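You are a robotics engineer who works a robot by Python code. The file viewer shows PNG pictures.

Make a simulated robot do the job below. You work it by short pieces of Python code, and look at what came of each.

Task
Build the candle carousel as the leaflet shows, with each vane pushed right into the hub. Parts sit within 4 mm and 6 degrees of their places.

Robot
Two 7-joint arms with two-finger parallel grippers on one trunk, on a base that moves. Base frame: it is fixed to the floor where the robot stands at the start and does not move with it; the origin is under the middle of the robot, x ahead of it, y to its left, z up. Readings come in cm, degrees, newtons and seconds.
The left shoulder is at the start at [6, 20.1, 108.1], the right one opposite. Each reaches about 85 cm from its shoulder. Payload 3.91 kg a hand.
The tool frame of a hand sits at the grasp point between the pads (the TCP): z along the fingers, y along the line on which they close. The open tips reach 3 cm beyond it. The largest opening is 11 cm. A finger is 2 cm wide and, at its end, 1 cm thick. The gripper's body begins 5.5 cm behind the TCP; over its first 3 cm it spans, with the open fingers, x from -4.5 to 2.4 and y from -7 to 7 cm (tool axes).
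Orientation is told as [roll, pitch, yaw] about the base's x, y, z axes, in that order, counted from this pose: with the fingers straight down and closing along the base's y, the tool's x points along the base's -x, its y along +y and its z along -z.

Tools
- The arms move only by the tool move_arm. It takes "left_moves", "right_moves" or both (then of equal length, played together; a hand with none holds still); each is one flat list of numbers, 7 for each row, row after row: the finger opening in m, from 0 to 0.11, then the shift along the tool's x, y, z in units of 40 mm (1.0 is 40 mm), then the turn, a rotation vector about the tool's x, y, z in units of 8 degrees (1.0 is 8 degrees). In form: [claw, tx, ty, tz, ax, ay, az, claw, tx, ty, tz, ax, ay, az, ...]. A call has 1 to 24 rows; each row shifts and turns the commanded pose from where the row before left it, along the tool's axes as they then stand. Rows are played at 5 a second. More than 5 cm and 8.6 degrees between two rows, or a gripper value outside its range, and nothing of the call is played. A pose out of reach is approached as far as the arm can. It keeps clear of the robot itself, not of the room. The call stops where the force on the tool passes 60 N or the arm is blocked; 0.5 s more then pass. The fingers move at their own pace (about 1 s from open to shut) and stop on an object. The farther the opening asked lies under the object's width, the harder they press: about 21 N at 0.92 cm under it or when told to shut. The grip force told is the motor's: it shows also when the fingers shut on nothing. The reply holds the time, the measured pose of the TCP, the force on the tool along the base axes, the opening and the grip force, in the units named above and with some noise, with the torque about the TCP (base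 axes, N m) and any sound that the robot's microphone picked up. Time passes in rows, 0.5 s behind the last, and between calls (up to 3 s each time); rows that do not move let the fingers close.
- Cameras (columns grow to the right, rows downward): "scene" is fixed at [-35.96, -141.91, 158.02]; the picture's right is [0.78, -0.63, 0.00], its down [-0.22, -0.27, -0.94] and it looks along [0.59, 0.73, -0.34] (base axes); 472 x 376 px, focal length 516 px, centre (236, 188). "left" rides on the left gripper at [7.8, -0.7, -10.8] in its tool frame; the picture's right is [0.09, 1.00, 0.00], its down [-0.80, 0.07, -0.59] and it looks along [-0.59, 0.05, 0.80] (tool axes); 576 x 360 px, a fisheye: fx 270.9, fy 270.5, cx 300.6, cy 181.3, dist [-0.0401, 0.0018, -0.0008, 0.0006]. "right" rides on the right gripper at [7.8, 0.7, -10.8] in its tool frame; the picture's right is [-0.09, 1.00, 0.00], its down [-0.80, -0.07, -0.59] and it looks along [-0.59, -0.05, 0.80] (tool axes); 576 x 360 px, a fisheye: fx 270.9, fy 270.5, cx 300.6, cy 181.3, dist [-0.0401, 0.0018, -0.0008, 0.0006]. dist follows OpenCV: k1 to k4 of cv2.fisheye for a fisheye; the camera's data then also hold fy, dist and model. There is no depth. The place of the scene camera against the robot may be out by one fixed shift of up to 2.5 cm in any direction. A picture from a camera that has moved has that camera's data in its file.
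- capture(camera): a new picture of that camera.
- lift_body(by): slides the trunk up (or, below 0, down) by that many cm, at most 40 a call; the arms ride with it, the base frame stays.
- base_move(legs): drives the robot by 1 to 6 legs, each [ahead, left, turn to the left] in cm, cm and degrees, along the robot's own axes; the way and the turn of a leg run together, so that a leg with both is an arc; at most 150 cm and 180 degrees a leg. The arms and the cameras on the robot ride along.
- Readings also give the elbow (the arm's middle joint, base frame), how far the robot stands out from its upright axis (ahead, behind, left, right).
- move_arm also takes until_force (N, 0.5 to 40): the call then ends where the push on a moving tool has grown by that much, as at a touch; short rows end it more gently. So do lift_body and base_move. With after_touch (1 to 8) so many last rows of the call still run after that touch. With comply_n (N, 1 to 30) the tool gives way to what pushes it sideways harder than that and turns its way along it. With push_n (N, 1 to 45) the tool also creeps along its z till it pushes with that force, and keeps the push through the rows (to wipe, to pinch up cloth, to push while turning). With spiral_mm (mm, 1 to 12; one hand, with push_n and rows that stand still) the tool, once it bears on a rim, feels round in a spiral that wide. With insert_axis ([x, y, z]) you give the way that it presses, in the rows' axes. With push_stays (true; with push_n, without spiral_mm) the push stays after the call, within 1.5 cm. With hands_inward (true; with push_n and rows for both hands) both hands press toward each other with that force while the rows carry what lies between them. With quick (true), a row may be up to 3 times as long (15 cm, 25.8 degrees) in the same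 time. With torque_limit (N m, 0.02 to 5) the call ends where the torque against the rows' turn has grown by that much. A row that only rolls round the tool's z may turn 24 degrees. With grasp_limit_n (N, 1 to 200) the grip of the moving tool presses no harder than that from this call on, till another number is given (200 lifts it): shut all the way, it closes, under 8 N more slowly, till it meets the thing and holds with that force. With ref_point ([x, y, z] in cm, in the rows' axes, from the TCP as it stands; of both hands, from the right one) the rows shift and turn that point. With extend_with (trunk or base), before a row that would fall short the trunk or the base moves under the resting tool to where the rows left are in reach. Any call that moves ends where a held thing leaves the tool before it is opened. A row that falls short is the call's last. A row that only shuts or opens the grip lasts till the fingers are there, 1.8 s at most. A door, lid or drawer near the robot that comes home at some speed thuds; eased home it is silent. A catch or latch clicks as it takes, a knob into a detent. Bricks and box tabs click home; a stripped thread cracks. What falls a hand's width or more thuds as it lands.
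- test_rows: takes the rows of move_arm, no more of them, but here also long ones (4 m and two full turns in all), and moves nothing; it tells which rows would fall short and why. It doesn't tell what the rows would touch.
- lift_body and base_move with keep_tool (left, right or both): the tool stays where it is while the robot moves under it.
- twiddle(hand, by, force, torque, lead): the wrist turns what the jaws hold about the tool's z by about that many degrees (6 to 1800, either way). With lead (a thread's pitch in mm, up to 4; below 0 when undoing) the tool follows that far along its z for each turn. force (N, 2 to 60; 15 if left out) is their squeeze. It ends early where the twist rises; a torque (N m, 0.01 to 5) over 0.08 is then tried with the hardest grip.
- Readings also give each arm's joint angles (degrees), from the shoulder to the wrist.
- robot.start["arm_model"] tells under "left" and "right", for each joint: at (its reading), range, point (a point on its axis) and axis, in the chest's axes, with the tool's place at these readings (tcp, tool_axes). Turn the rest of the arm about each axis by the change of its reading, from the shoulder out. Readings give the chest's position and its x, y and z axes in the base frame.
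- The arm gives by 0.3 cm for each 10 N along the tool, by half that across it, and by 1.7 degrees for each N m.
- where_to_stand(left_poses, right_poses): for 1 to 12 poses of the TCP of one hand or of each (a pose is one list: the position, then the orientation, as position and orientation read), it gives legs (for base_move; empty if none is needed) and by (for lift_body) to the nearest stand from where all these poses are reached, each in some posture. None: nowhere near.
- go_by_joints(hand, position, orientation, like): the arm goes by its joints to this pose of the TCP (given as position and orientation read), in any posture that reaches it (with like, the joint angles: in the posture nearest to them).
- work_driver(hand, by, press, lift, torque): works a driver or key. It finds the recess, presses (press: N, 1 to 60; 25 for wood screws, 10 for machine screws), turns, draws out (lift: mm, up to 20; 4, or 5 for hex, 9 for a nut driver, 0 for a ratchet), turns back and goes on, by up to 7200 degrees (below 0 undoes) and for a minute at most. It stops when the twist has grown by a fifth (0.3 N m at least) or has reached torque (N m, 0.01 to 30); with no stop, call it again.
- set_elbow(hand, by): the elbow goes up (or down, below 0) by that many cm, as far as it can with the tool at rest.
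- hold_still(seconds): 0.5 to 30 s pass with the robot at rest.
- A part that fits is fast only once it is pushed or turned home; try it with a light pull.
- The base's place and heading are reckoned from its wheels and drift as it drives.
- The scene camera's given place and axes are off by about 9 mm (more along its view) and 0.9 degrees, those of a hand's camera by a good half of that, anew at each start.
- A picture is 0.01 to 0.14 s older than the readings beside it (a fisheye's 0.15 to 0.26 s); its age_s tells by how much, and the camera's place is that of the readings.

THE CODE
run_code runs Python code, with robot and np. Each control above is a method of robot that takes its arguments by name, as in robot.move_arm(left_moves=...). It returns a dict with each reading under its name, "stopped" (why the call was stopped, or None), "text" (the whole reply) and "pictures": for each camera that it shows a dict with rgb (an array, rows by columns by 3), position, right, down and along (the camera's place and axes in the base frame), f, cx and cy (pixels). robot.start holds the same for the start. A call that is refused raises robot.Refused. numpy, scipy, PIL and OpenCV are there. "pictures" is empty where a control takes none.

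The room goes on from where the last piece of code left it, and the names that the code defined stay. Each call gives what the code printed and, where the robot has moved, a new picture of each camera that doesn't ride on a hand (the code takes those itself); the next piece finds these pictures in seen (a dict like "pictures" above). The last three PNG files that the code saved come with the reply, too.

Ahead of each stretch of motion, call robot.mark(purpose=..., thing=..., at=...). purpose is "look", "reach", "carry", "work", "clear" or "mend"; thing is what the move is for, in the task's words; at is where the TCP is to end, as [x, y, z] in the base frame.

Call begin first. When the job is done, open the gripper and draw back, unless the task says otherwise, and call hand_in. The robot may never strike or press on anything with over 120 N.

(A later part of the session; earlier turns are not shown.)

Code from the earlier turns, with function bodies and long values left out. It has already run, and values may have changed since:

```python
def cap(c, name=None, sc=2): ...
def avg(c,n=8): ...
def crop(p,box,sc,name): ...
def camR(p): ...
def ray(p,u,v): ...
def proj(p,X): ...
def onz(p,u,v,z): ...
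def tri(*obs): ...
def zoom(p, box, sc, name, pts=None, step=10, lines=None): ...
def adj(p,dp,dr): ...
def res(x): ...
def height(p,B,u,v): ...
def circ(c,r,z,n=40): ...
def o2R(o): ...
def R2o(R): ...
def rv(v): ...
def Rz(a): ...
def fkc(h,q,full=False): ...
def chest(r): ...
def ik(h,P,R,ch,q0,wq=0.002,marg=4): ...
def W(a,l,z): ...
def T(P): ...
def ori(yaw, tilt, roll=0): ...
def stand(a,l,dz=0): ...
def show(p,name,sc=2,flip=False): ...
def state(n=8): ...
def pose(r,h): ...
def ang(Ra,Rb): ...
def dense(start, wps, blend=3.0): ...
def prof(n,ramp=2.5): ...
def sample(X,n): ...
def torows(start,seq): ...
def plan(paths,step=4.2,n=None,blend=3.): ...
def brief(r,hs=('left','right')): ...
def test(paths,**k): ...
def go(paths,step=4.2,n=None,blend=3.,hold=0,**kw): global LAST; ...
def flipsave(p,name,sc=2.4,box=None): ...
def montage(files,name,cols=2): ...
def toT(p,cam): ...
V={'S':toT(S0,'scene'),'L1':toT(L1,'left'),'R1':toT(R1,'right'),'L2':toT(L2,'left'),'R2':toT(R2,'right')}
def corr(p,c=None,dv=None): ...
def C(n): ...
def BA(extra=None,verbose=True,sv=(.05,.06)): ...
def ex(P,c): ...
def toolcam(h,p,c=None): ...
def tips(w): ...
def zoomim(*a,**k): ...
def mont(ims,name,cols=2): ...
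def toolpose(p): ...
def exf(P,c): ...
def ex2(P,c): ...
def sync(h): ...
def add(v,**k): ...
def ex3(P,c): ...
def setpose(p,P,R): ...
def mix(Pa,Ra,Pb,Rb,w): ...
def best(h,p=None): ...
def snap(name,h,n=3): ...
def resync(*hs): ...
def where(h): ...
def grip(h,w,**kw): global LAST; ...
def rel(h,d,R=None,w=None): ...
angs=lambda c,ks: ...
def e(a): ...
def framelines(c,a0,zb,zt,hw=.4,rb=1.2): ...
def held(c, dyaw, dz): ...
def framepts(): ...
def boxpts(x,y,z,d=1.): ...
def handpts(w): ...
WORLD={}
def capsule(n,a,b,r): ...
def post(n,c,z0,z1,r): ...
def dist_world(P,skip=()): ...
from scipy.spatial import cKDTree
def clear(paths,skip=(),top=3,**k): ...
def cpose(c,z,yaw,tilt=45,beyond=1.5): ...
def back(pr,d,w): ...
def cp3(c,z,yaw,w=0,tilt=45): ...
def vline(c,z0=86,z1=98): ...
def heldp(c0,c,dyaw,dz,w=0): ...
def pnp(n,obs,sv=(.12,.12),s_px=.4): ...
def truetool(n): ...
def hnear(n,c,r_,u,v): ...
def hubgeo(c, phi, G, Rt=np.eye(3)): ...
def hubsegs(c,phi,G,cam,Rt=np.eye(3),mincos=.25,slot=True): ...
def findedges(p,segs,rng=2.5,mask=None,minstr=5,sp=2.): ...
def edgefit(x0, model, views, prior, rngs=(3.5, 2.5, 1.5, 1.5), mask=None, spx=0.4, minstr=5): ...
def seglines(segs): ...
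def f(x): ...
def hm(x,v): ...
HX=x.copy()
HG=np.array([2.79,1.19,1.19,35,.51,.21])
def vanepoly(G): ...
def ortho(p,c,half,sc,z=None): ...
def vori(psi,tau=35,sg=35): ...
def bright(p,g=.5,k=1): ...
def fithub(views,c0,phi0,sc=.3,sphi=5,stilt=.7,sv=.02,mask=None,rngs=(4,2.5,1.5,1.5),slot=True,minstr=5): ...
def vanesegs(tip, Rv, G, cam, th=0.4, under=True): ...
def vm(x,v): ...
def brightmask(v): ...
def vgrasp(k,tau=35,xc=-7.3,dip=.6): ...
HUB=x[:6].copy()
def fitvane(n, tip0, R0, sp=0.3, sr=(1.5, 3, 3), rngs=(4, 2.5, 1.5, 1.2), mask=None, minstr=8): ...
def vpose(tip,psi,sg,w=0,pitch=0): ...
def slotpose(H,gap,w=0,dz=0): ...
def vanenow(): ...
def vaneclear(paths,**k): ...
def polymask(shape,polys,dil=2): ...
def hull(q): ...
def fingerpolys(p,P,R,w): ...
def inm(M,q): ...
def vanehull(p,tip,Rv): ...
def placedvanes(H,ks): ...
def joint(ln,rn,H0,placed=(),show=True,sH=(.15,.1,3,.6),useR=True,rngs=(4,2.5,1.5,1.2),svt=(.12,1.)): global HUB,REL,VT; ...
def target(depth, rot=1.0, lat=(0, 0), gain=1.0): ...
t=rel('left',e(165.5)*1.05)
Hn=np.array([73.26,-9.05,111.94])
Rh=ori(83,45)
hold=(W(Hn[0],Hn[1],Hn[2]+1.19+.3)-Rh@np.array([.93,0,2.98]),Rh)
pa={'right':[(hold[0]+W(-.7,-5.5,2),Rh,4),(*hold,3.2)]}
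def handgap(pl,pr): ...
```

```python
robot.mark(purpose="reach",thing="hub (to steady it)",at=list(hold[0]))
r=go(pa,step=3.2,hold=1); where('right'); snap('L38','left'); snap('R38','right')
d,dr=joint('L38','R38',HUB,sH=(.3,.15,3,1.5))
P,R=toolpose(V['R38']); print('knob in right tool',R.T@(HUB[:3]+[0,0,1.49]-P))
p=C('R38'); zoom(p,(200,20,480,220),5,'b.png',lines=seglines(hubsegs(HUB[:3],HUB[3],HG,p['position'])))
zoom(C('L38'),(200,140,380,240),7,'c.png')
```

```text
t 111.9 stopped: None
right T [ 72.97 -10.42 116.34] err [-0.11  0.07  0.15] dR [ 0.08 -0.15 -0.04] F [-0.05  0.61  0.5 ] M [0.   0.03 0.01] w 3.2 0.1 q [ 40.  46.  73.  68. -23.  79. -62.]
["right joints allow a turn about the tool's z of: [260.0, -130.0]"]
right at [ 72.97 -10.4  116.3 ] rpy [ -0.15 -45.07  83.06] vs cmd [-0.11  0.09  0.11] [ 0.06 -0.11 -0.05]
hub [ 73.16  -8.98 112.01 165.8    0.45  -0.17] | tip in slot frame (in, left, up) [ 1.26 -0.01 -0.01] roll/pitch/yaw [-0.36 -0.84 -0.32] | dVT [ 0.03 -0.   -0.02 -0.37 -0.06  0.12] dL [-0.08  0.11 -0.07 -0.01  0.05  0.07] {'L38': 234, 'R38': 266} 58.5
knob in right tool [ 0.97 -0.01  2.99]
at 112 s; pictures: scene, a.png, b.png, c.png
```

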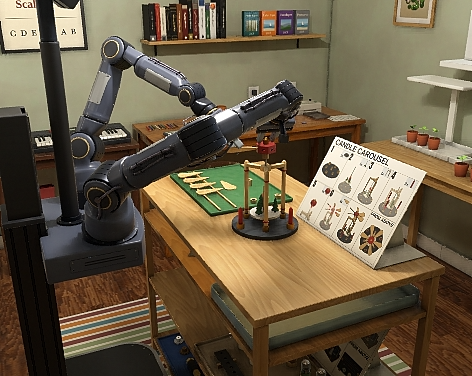

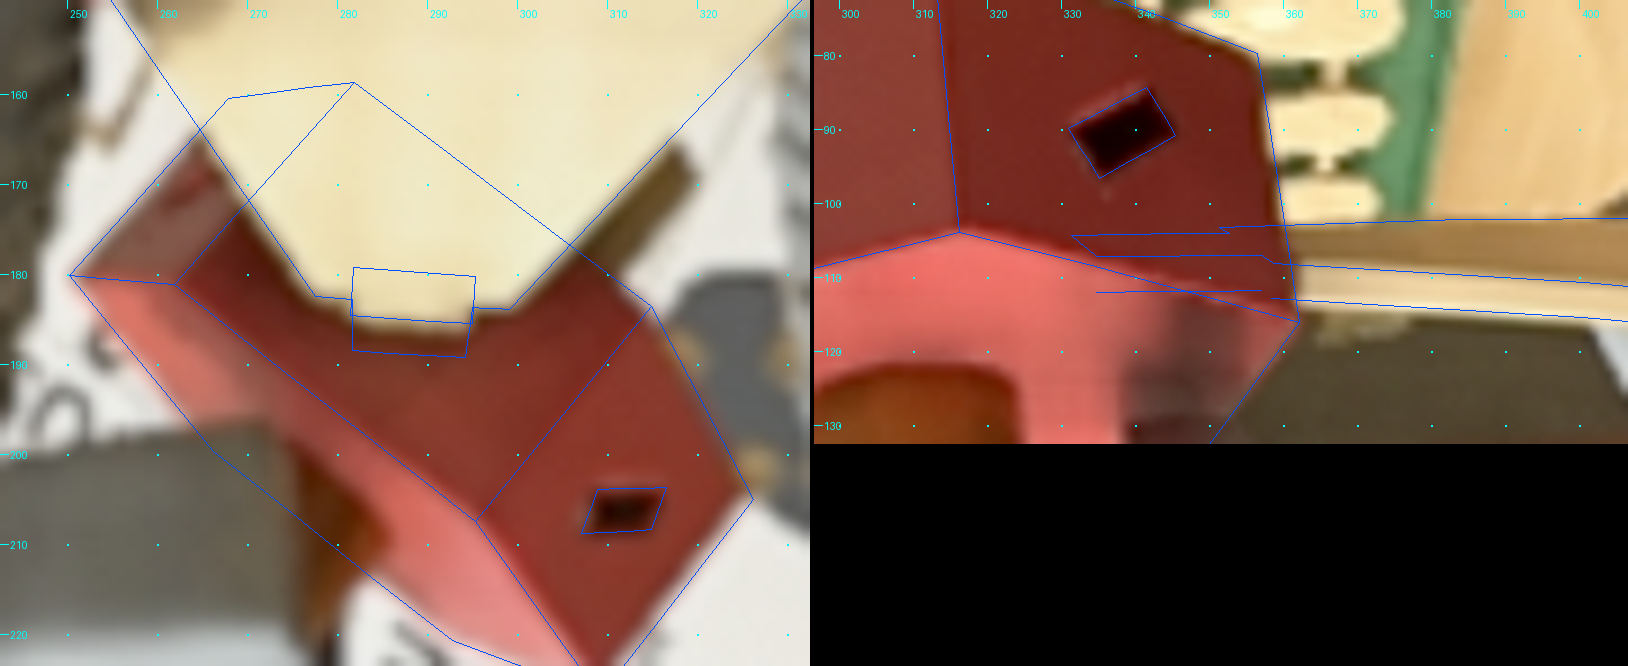

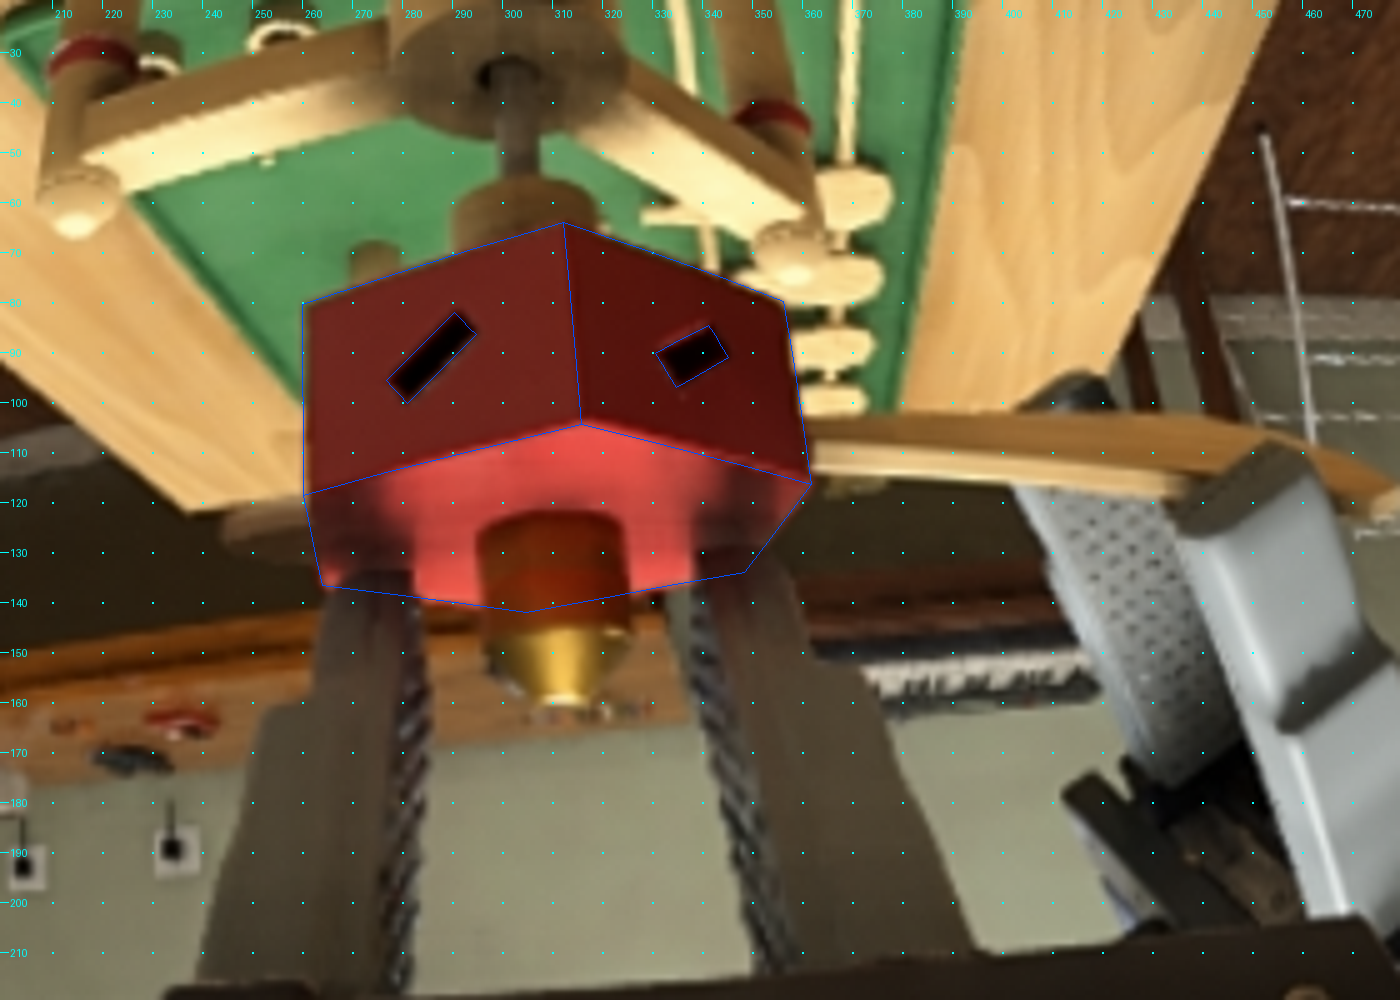

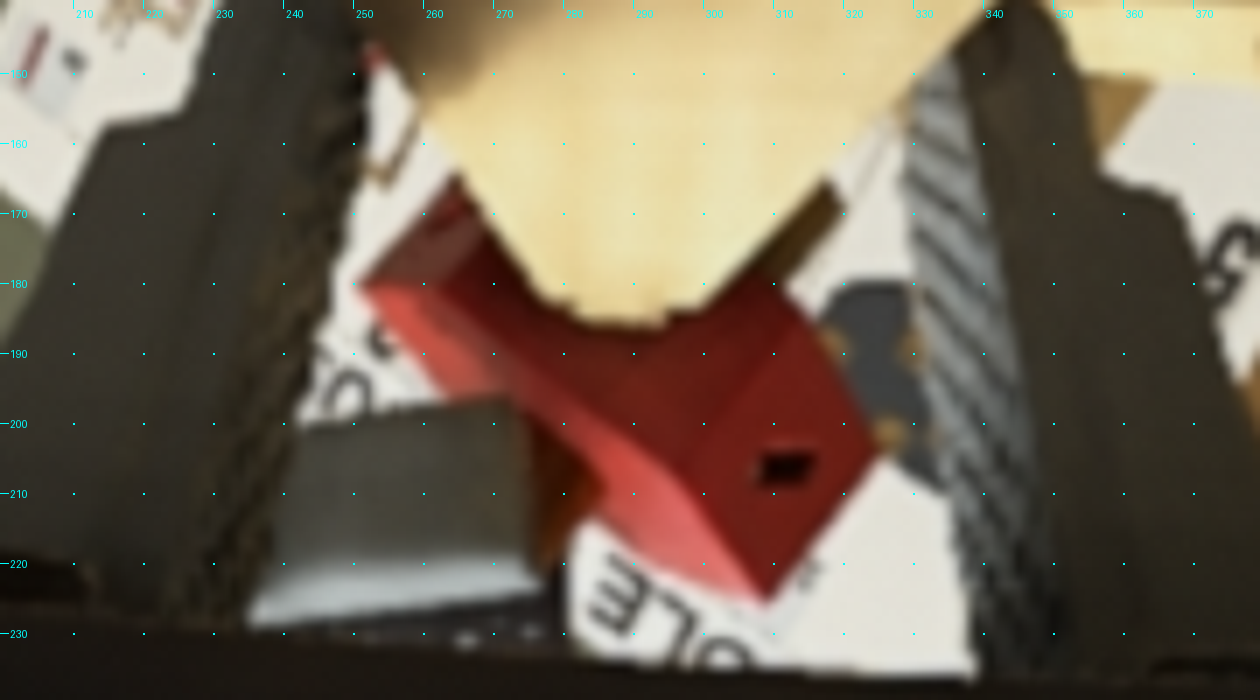

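```python
r=grip('right',0); where('right')
robot.mark(purpose="work",thing="first vane",at=list(rel('left',e(165.8)*-.5)[0]))
r=go({'left':[rel('left',e(165.8)*-1.0)]},n=7,hold=3,until_force=8); where('left'); print(r['right_force'],T(r['right_force']))
snap('L39','left'); snap('R39','right')
d,dr=joint('L39','R39',HUB,sH=(.3,.15,3,1.5))
mont([zoomim(bright(C(n),.7),(265,170,310,195),16) for n in('L36','L39')],'c.png')
```

```text
t 112.9 stopped: None
right T [ 73.   -10.43 116.32] err [-0.09  0.06  0.13] dR [ 0.09 -0.08 -0.07] F [ 0.14  0.66 -0.1 ] M [ 0.04 -0.01 -0.02] w 1.69 21.0 q [ 40.  46.  73.  68. -23.  79. -62.]
["right joints allow a turn about the tool's z of: [260.0, -130.0]"]
right at [ 72.99 -10.4  116.28] rpy [ -0.05 -45.09  82.97] vs cmd [-0.09  0.09  0.09] [ 0.09 -0.04 -0.06]
t 115.1 stopped: None
left T [ 64.83  -5.64 113.69] err [-0.2   0.2  -0.05] dR [-0.1   0.07 -0.19] F [-3.53  1.25  0.6 ] M [ 0.    0.06 -0.08] w 4.19 17.4 q [-26.  30.  18.  97. -25.  22.  50.]
["left joints allow a turn about the tool's z of: [250.0, -190.0]"]
left at [ 64.8   -5.69 113.78] rpy [-40.19 -28.04   6.67] vs cmd [-0.22  0.15  0.04] [-0.17  0.03 -0.16]
[4.0, -1.6, 0.0] [ 4.27 -0.54  0.  ]
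hub [ 73.42  -9.14 111.9  165.59   0.32  -1.17] | tip in slot frame (in, left, up) [ 1.78  0.03 -0.03] roll/pitch/yaw [-0.61 -0.43  1.32] | dVT [ 0.08 -0.07 -0.16 -0.36 -0.32  0.78] dL [-0.24  0.16 -0.06  0.01 -0.14  0.39] {'L39': 191, 'R39': 261} 60.2
at 115 s; pictures: scene, a.png, c.png
```

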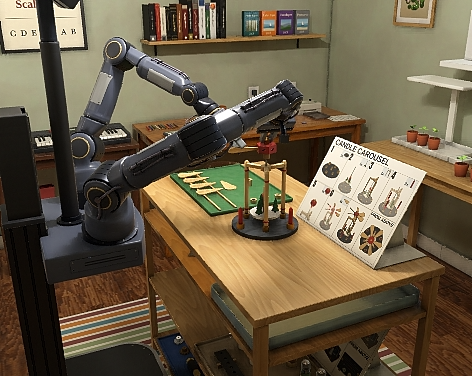

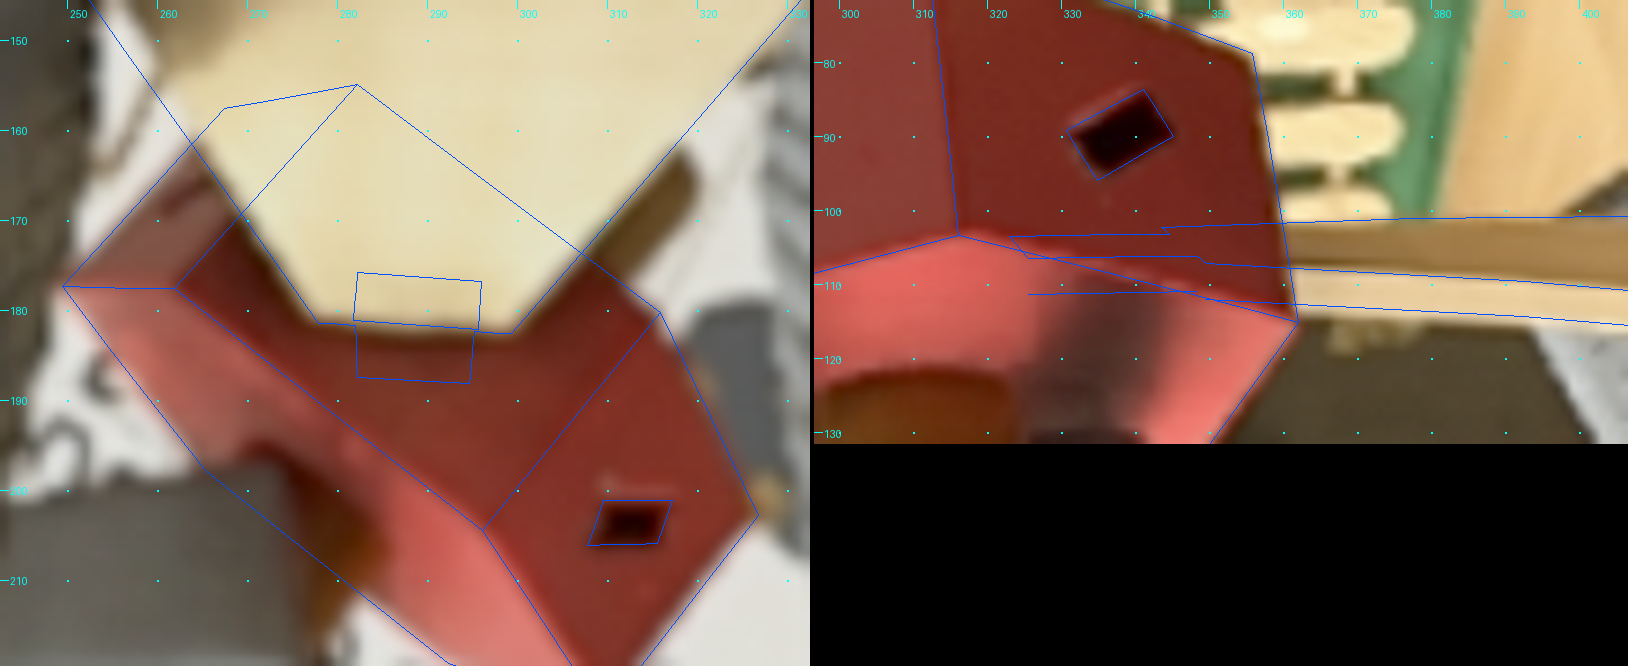

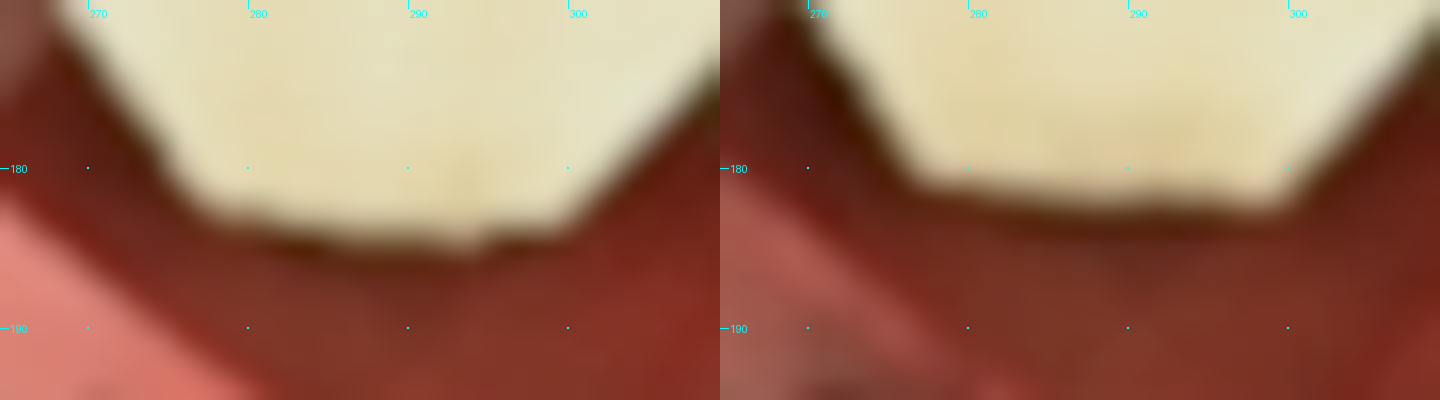

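```python
r=go({'left':[rel('left',e(165.8)*.75)]},n=7,hold=3,until_force=7); where('left'); print(T(r['right_force']))
snap('L40','left'); snap('R40','right')
mont([zoomim(bright(C(n),.7),(245,150,335,225),9) for n in('L39','L40')],'c.png')
mont([zoomim(C(n),(240,20,480,170),3.4) for n in('R38','R39','R40')],'b.png')
```

```text
t 117.3 stopped: None
left T [ 64.24  -5.59 113.64] err [-0.05  0.07 -0.1 ] dR [-0.33 -0.26 -0.03] F [ 0.54 -0.48  0.1 ] M [ 0.02 -0.03 -0.03] w 4.19 17.0 q [-26.  29.  17.  99. -25.  21.  51.]
["left joints allow a turn about the tool's z of: [250.0, -190.0]"]
left at [ 64.17  -5.49 113.75] rpy [-40.37 -28.29   6.97] vs cmd [-0.12  0.16  0.01] [-0.3  -0.24  0.05]
[ 0.27 -0.24 -0.2 ]
at 117 s; pictures: scene, c.png, b.png
```

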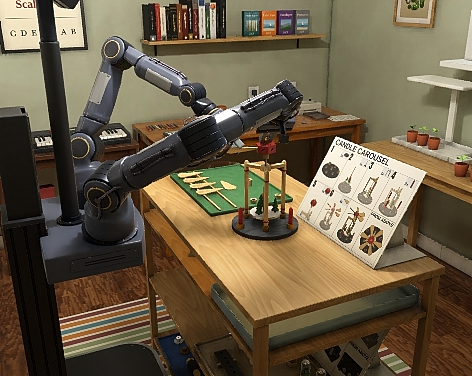

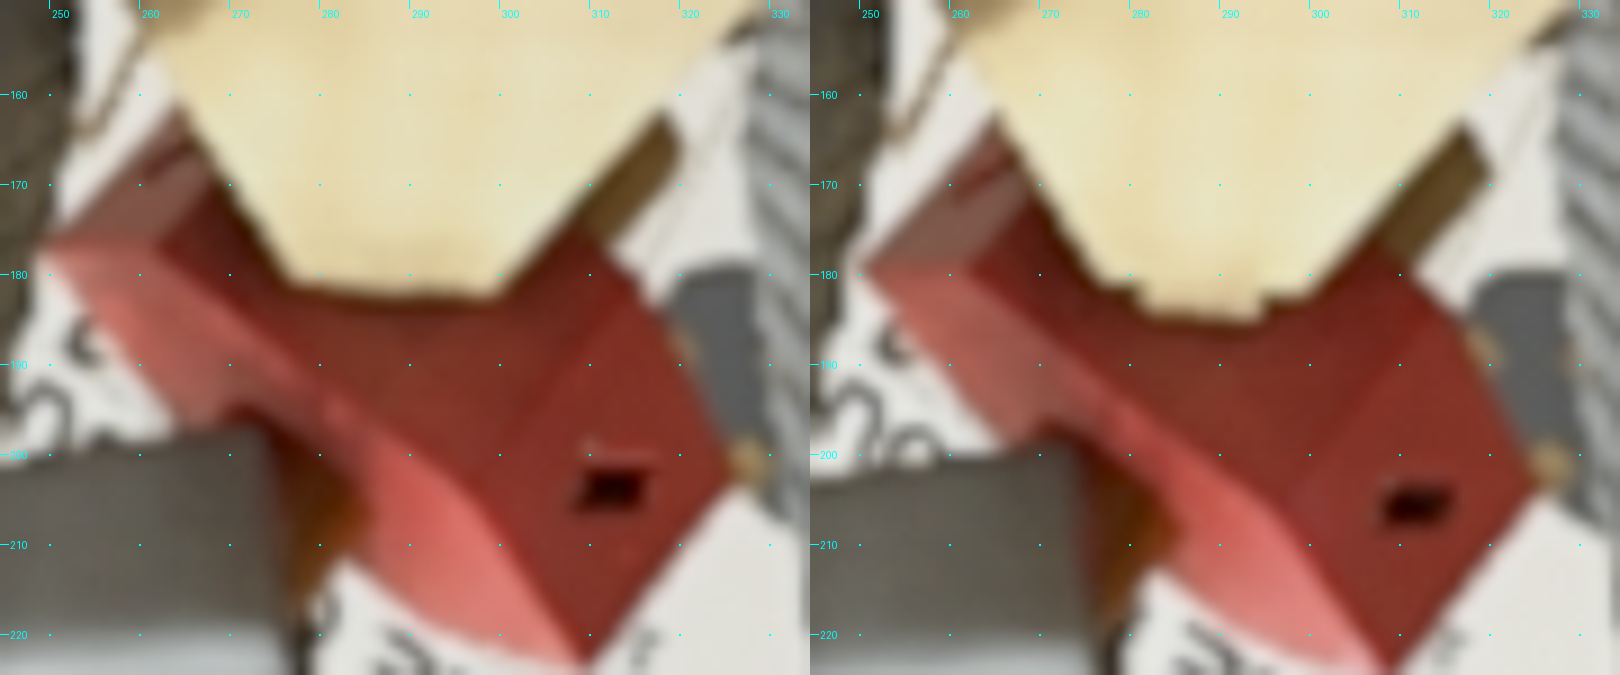

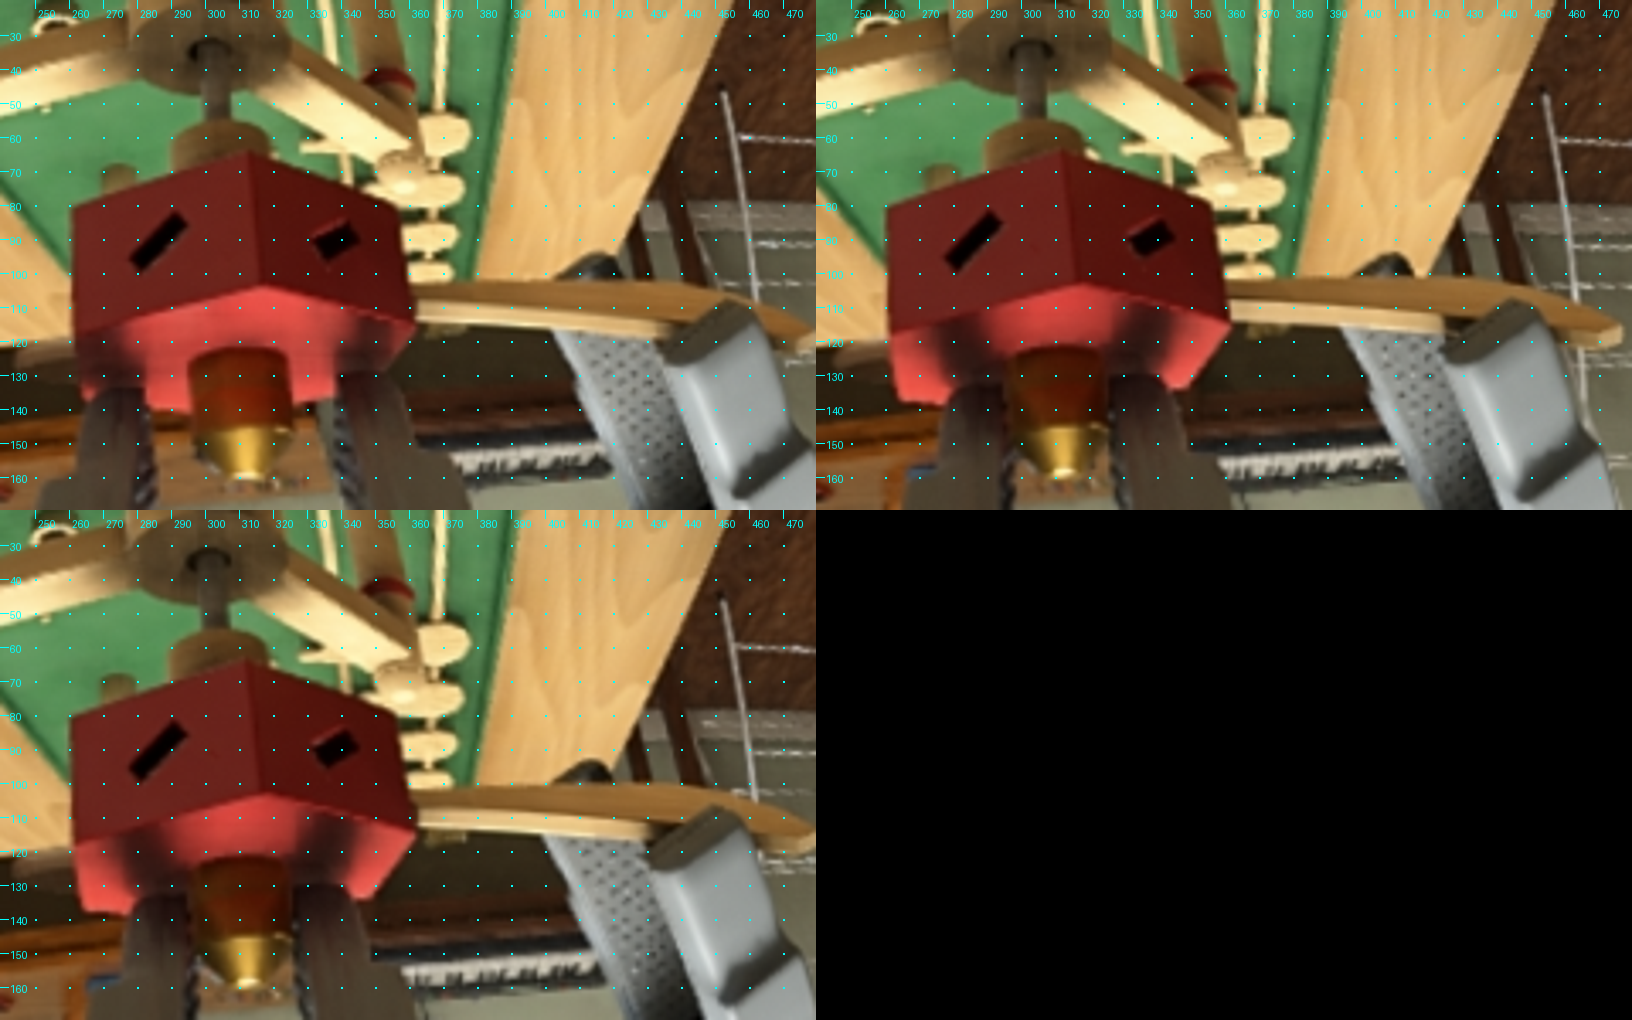

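```python
robot.mark(purpose="work",thing="first vane",at=list(rel('left',e(165.8)*-.6)[0]))
r=go({'left':[rel('left',e(165.8)*-.68)]},n=4,hold=2,until_force=3); where('left')
snap('L41','left'); snap('R41','right')
r=go({'left':[rel('left',[0,0,0],w=5.9)]},n=1,hold=2); where('left')
snap('L42','left'); snap('R42','right')
mont([zoomim(bright(C(n),.7),(225,95,355,225),6) for n in('L41','L42')],'c.png')
mont([zoomim(C(n),(250,50,500,150),6) for n in('R39','R41','R42')],'b.png',1)
```

```text
t 118.8 stopped: stopped in row 5 (left hand): the force on the tool changed by as much as was asked; the commanded pose now lies on the row's line, as far along as the tool got
left T [ 64.81  -5.63 113.87] err [-0.14  0.19  0.13] dR [-0.33 -0.26 -0.03] F [-1.29  0.18  1.1 ] M [-0.01  0.02 -0.06] w 4.18 17.4 q [-26.  30.  18.  98. -25.  22.  50.]
["left joints allow a turn about the tool's z of: [250.0, -190.0]", "stopped in row 5 (left hand): the force on the tool changed by as much as was asked; the commanded pose now lies on the row's line, as far along as the tool got"]
left at [ 64.69  -5.62 113.87] rpy [-40.34 -28.3    6.93] vs cmd [-0.13  0.01 -0.  ] [0.05 0.01 0.06]
t 120.0 stopped: None
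left T [ 64.94  -5.69 113.79] err [ 0.13 -0.06 -0.08] dR [0. 0. 0.] F [ 0.08 -0.29  0.1 ] M [ 0.01  0.   -0.02] w 5.89 0.1 q [-26.  30.  18.  98. -25.  22.  50.]
["left joints allow a turn about the tool's z of: [250.0, -190.0]"]
left at [ 64.77  -5.68 113.8 ] rpy [-40.32 -28.27   6.9 ] vs cmd [-0.04 -0.04 -0.07] [0.07 0.04 0.04]
at 120 s; pictures: scene, c.png, b.png
```

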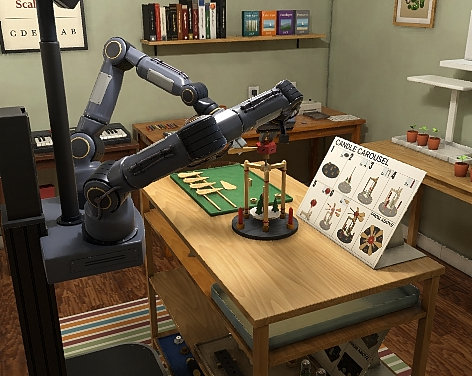

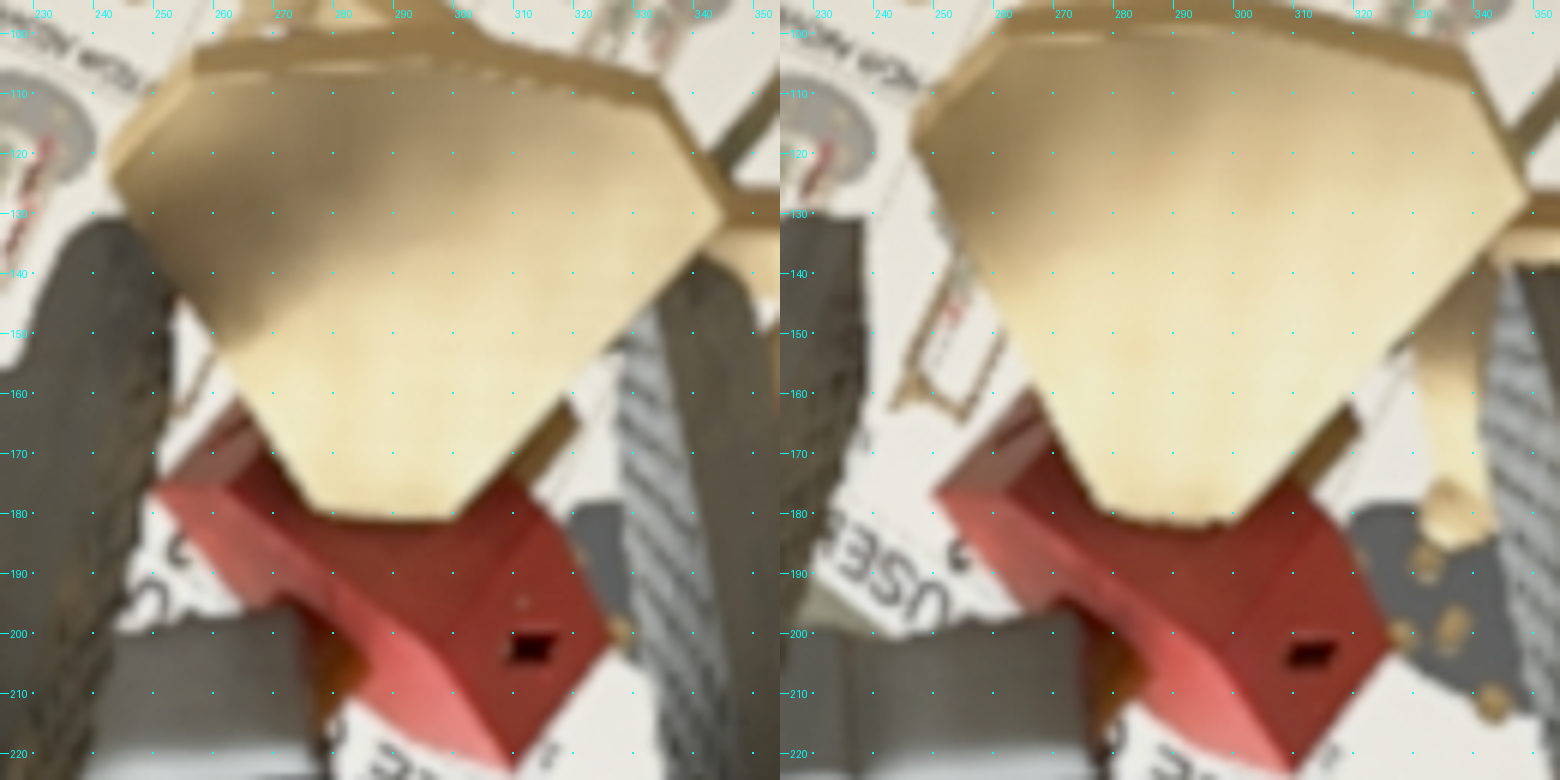

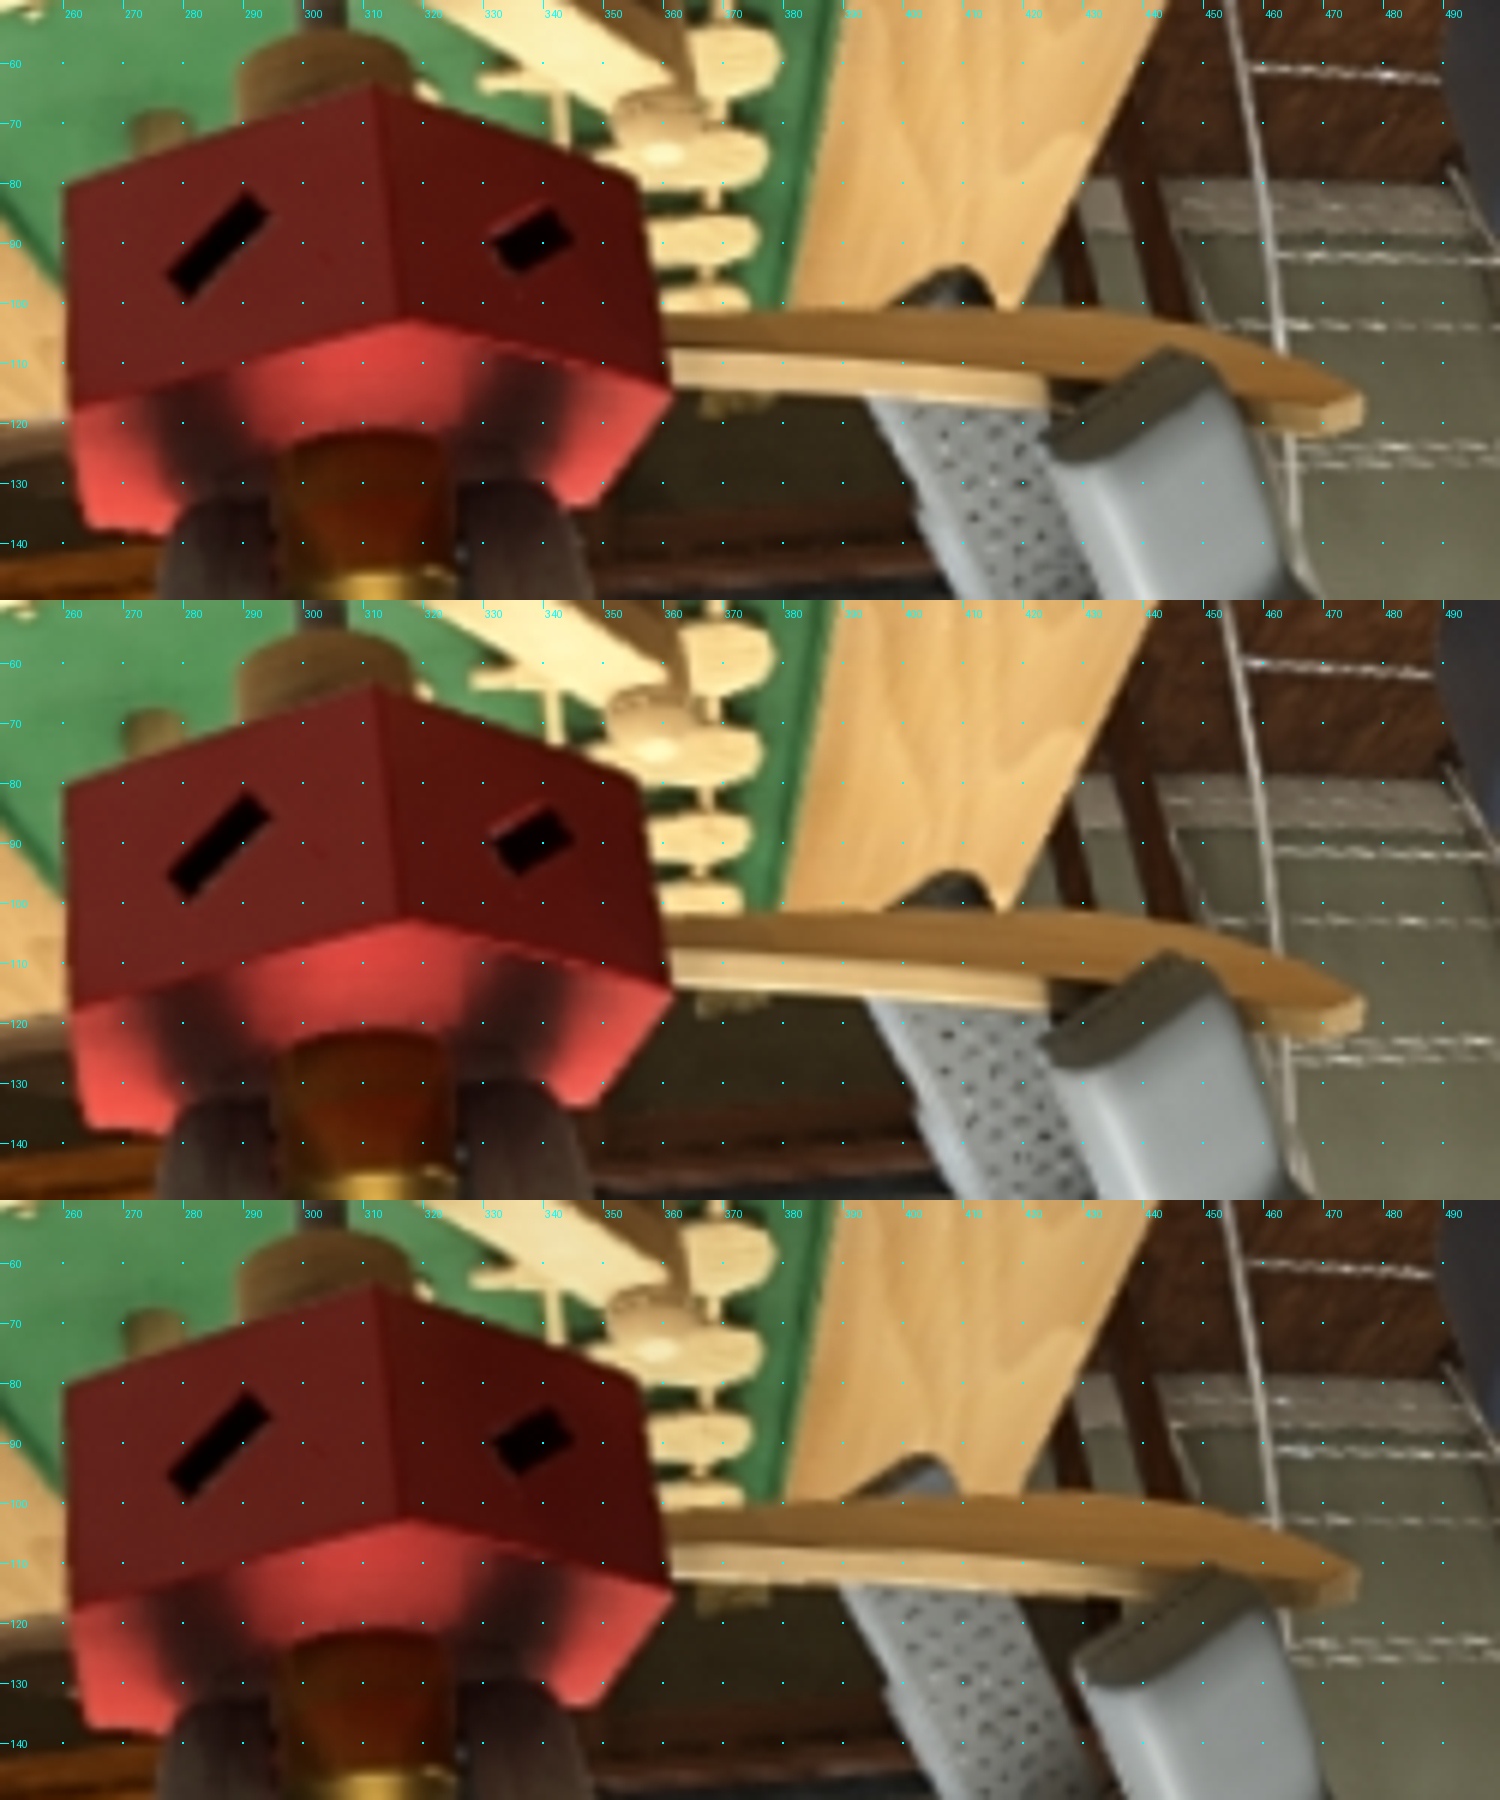

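```python
Rs=REL['Rs']
r=go({'left':[rel('left',Rs@np.array([-2.25,.03,-.5]))]},n=3); r=grip('left',0)
assert r['left_grip_width']>4.7
snap('R43','right')
r=go({'left':[rel('left',e(165.7)*-.75)]},n=6,hold=3,until_force=10); print(T(r['right_force']))
snap('L44','left'); snap('R44','right')
mont([zoomim(C(n),(250,50,500,150),6) for n in('R43','R44')],'b.png',1)
zoom(bright(C('L44'),.7),(225,115,355,225),6,'c.png')
```

```text
t 121.6 stopped: None
left T [ 62.66  -5.45 113.31] err [ 0.08 -0.13 -0.09] dR [0. 0. 0.] F [ 1.   -0.67 -0.4 ] M [0.01 0.   0.  ] w 5.89 0.1 q [-28.  28.  16. 102. -26.  20.  53.]
["left joints allow a turn about the tool's z of: [260.0, -190.0]"]
t 122.9 stopped: None
left T [ 62.66  -5.4  113.26] err [ 0.09 -0.07 -0.14] dR [0.25 0.13 0.34] F [-0.28  1.48  0.5 ] M [0.03 0.08 0.09] w 4.89 20.6 q [-29.  28.  15. 102. -26.  20.  53.]
["left joints allow a turn about the tool's z of: [260.0, -190.0]"]
t 124.9 stopped: None
left T [ 62.81  -5.58 113.44] err [-0.49 -0.07  0.04] dR [ 0.32  0.34 -0.21] F [-8.36  3.92  1.1 ] M [0.08 0.21 0.01] w 4.89 20.8 q [-28.  28.  16. 101. -25.  21.  52.]
["left joints allow a turn about the tool's z of: [260.0, -190.0]"]
[ 7.53 -3.52  1.2 ]
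at 125 s; pictures: scene, b.png, c.png
```

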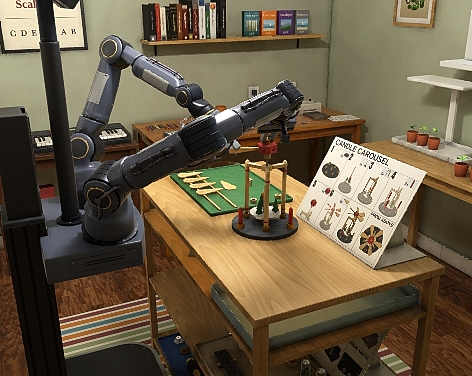

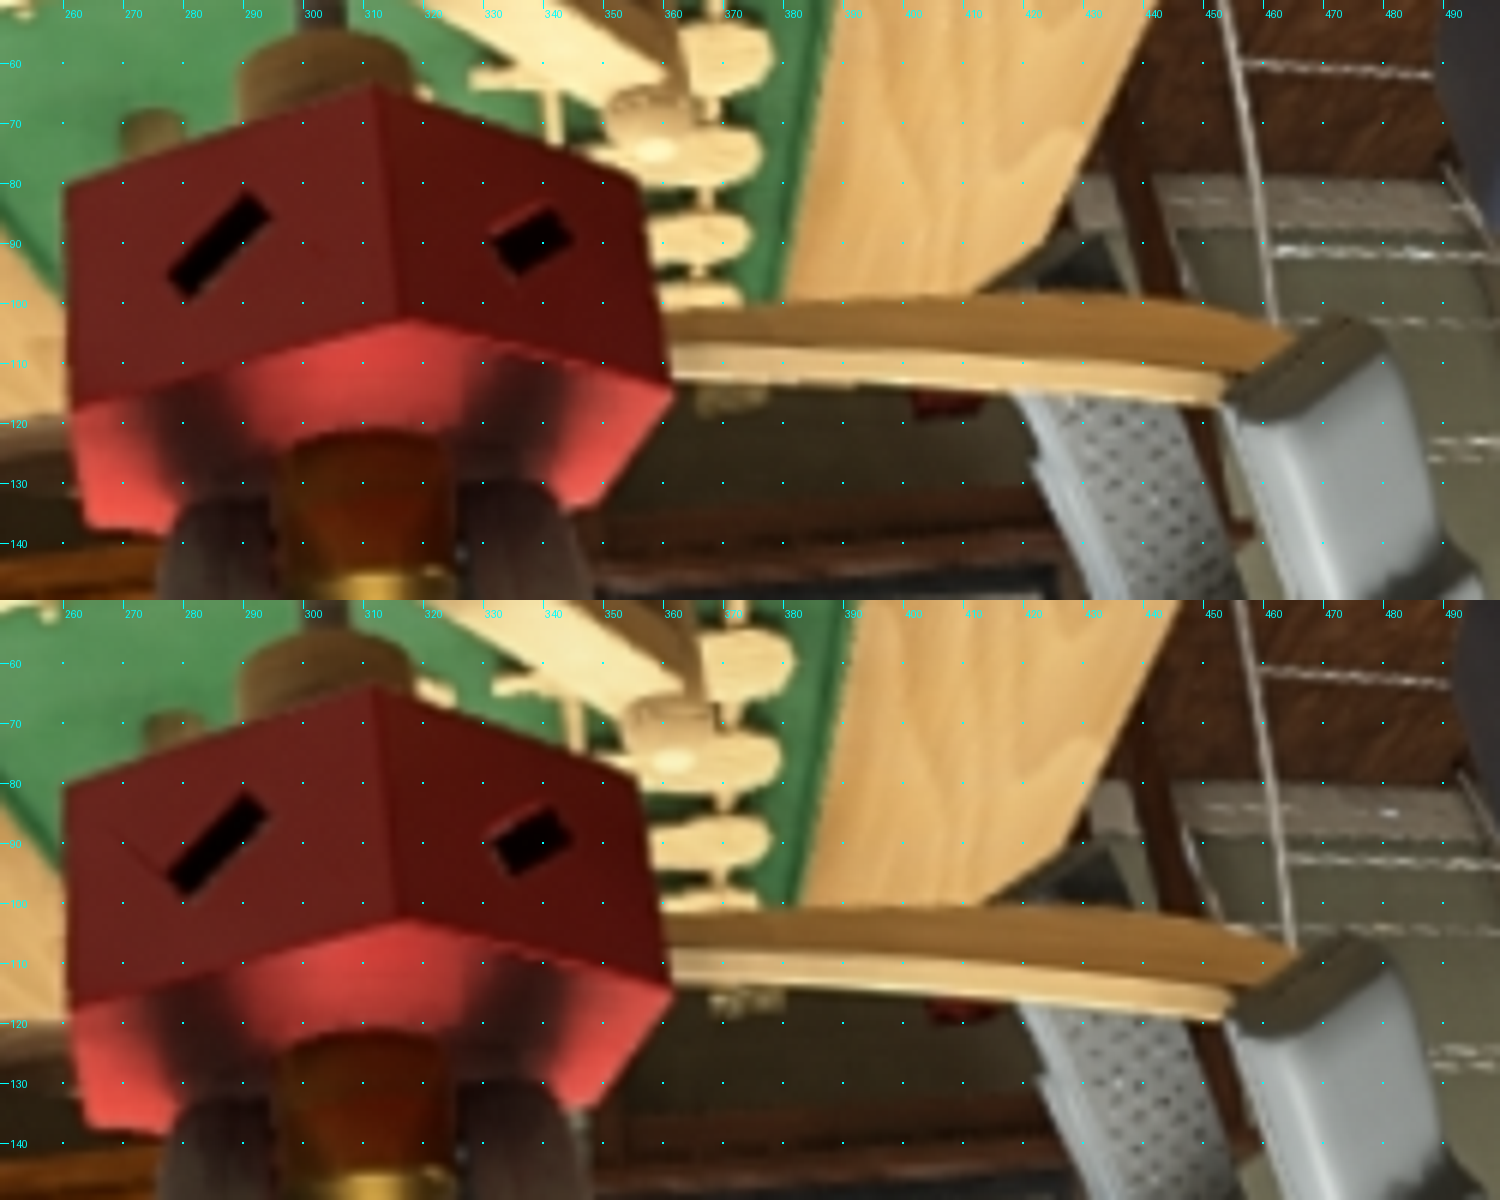

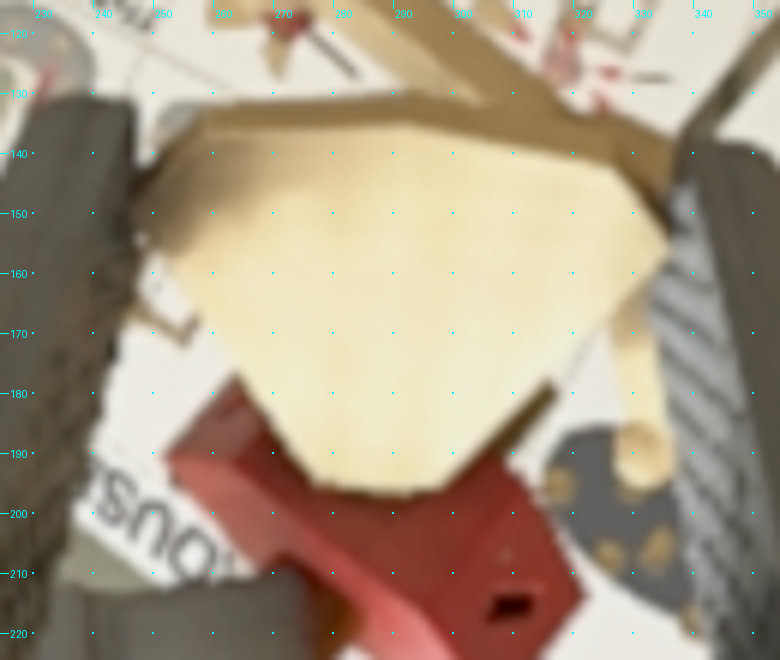

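```python
r=go({'left':[rel('left',e(165.7)*.75)]},n=5,hold=3); print(T(r['right_force'])); where('left')
snap('L45','left'); snap('R45','right')
mont([zoomim(C(n),(250,50,500,150),5) for n in('R43','R45')],'b.png',1)
zoom(bright(C('L45'),.7),(225,115,355,225),6,'c.png')
```

```text
t 126.6 stopped: None
left T [ 62.6   -5.3  113.43] err [0.02 0.02 0.03] dR [ 0.1  -0.09  0.25] F [ 1.13  0.81 -0.7 ] M [0.01 0.01 0.12] w 4.89 20.7 q [-29.  27.  15. 102. -26.  19.  53.]
["left joints allow a turn about the tool's z of: [260.0, -190.0]"]
[-1.26 -0.33  1.3 ]
left at [ 62.55  -5.33 113.43] rpy [-40.32 -28.35   7.12] vs cmd [-0.02 -0.    0.03] [ 0.08 -0.04  0.26]
at 127 s; pictures: scene, b.png, c.png
```

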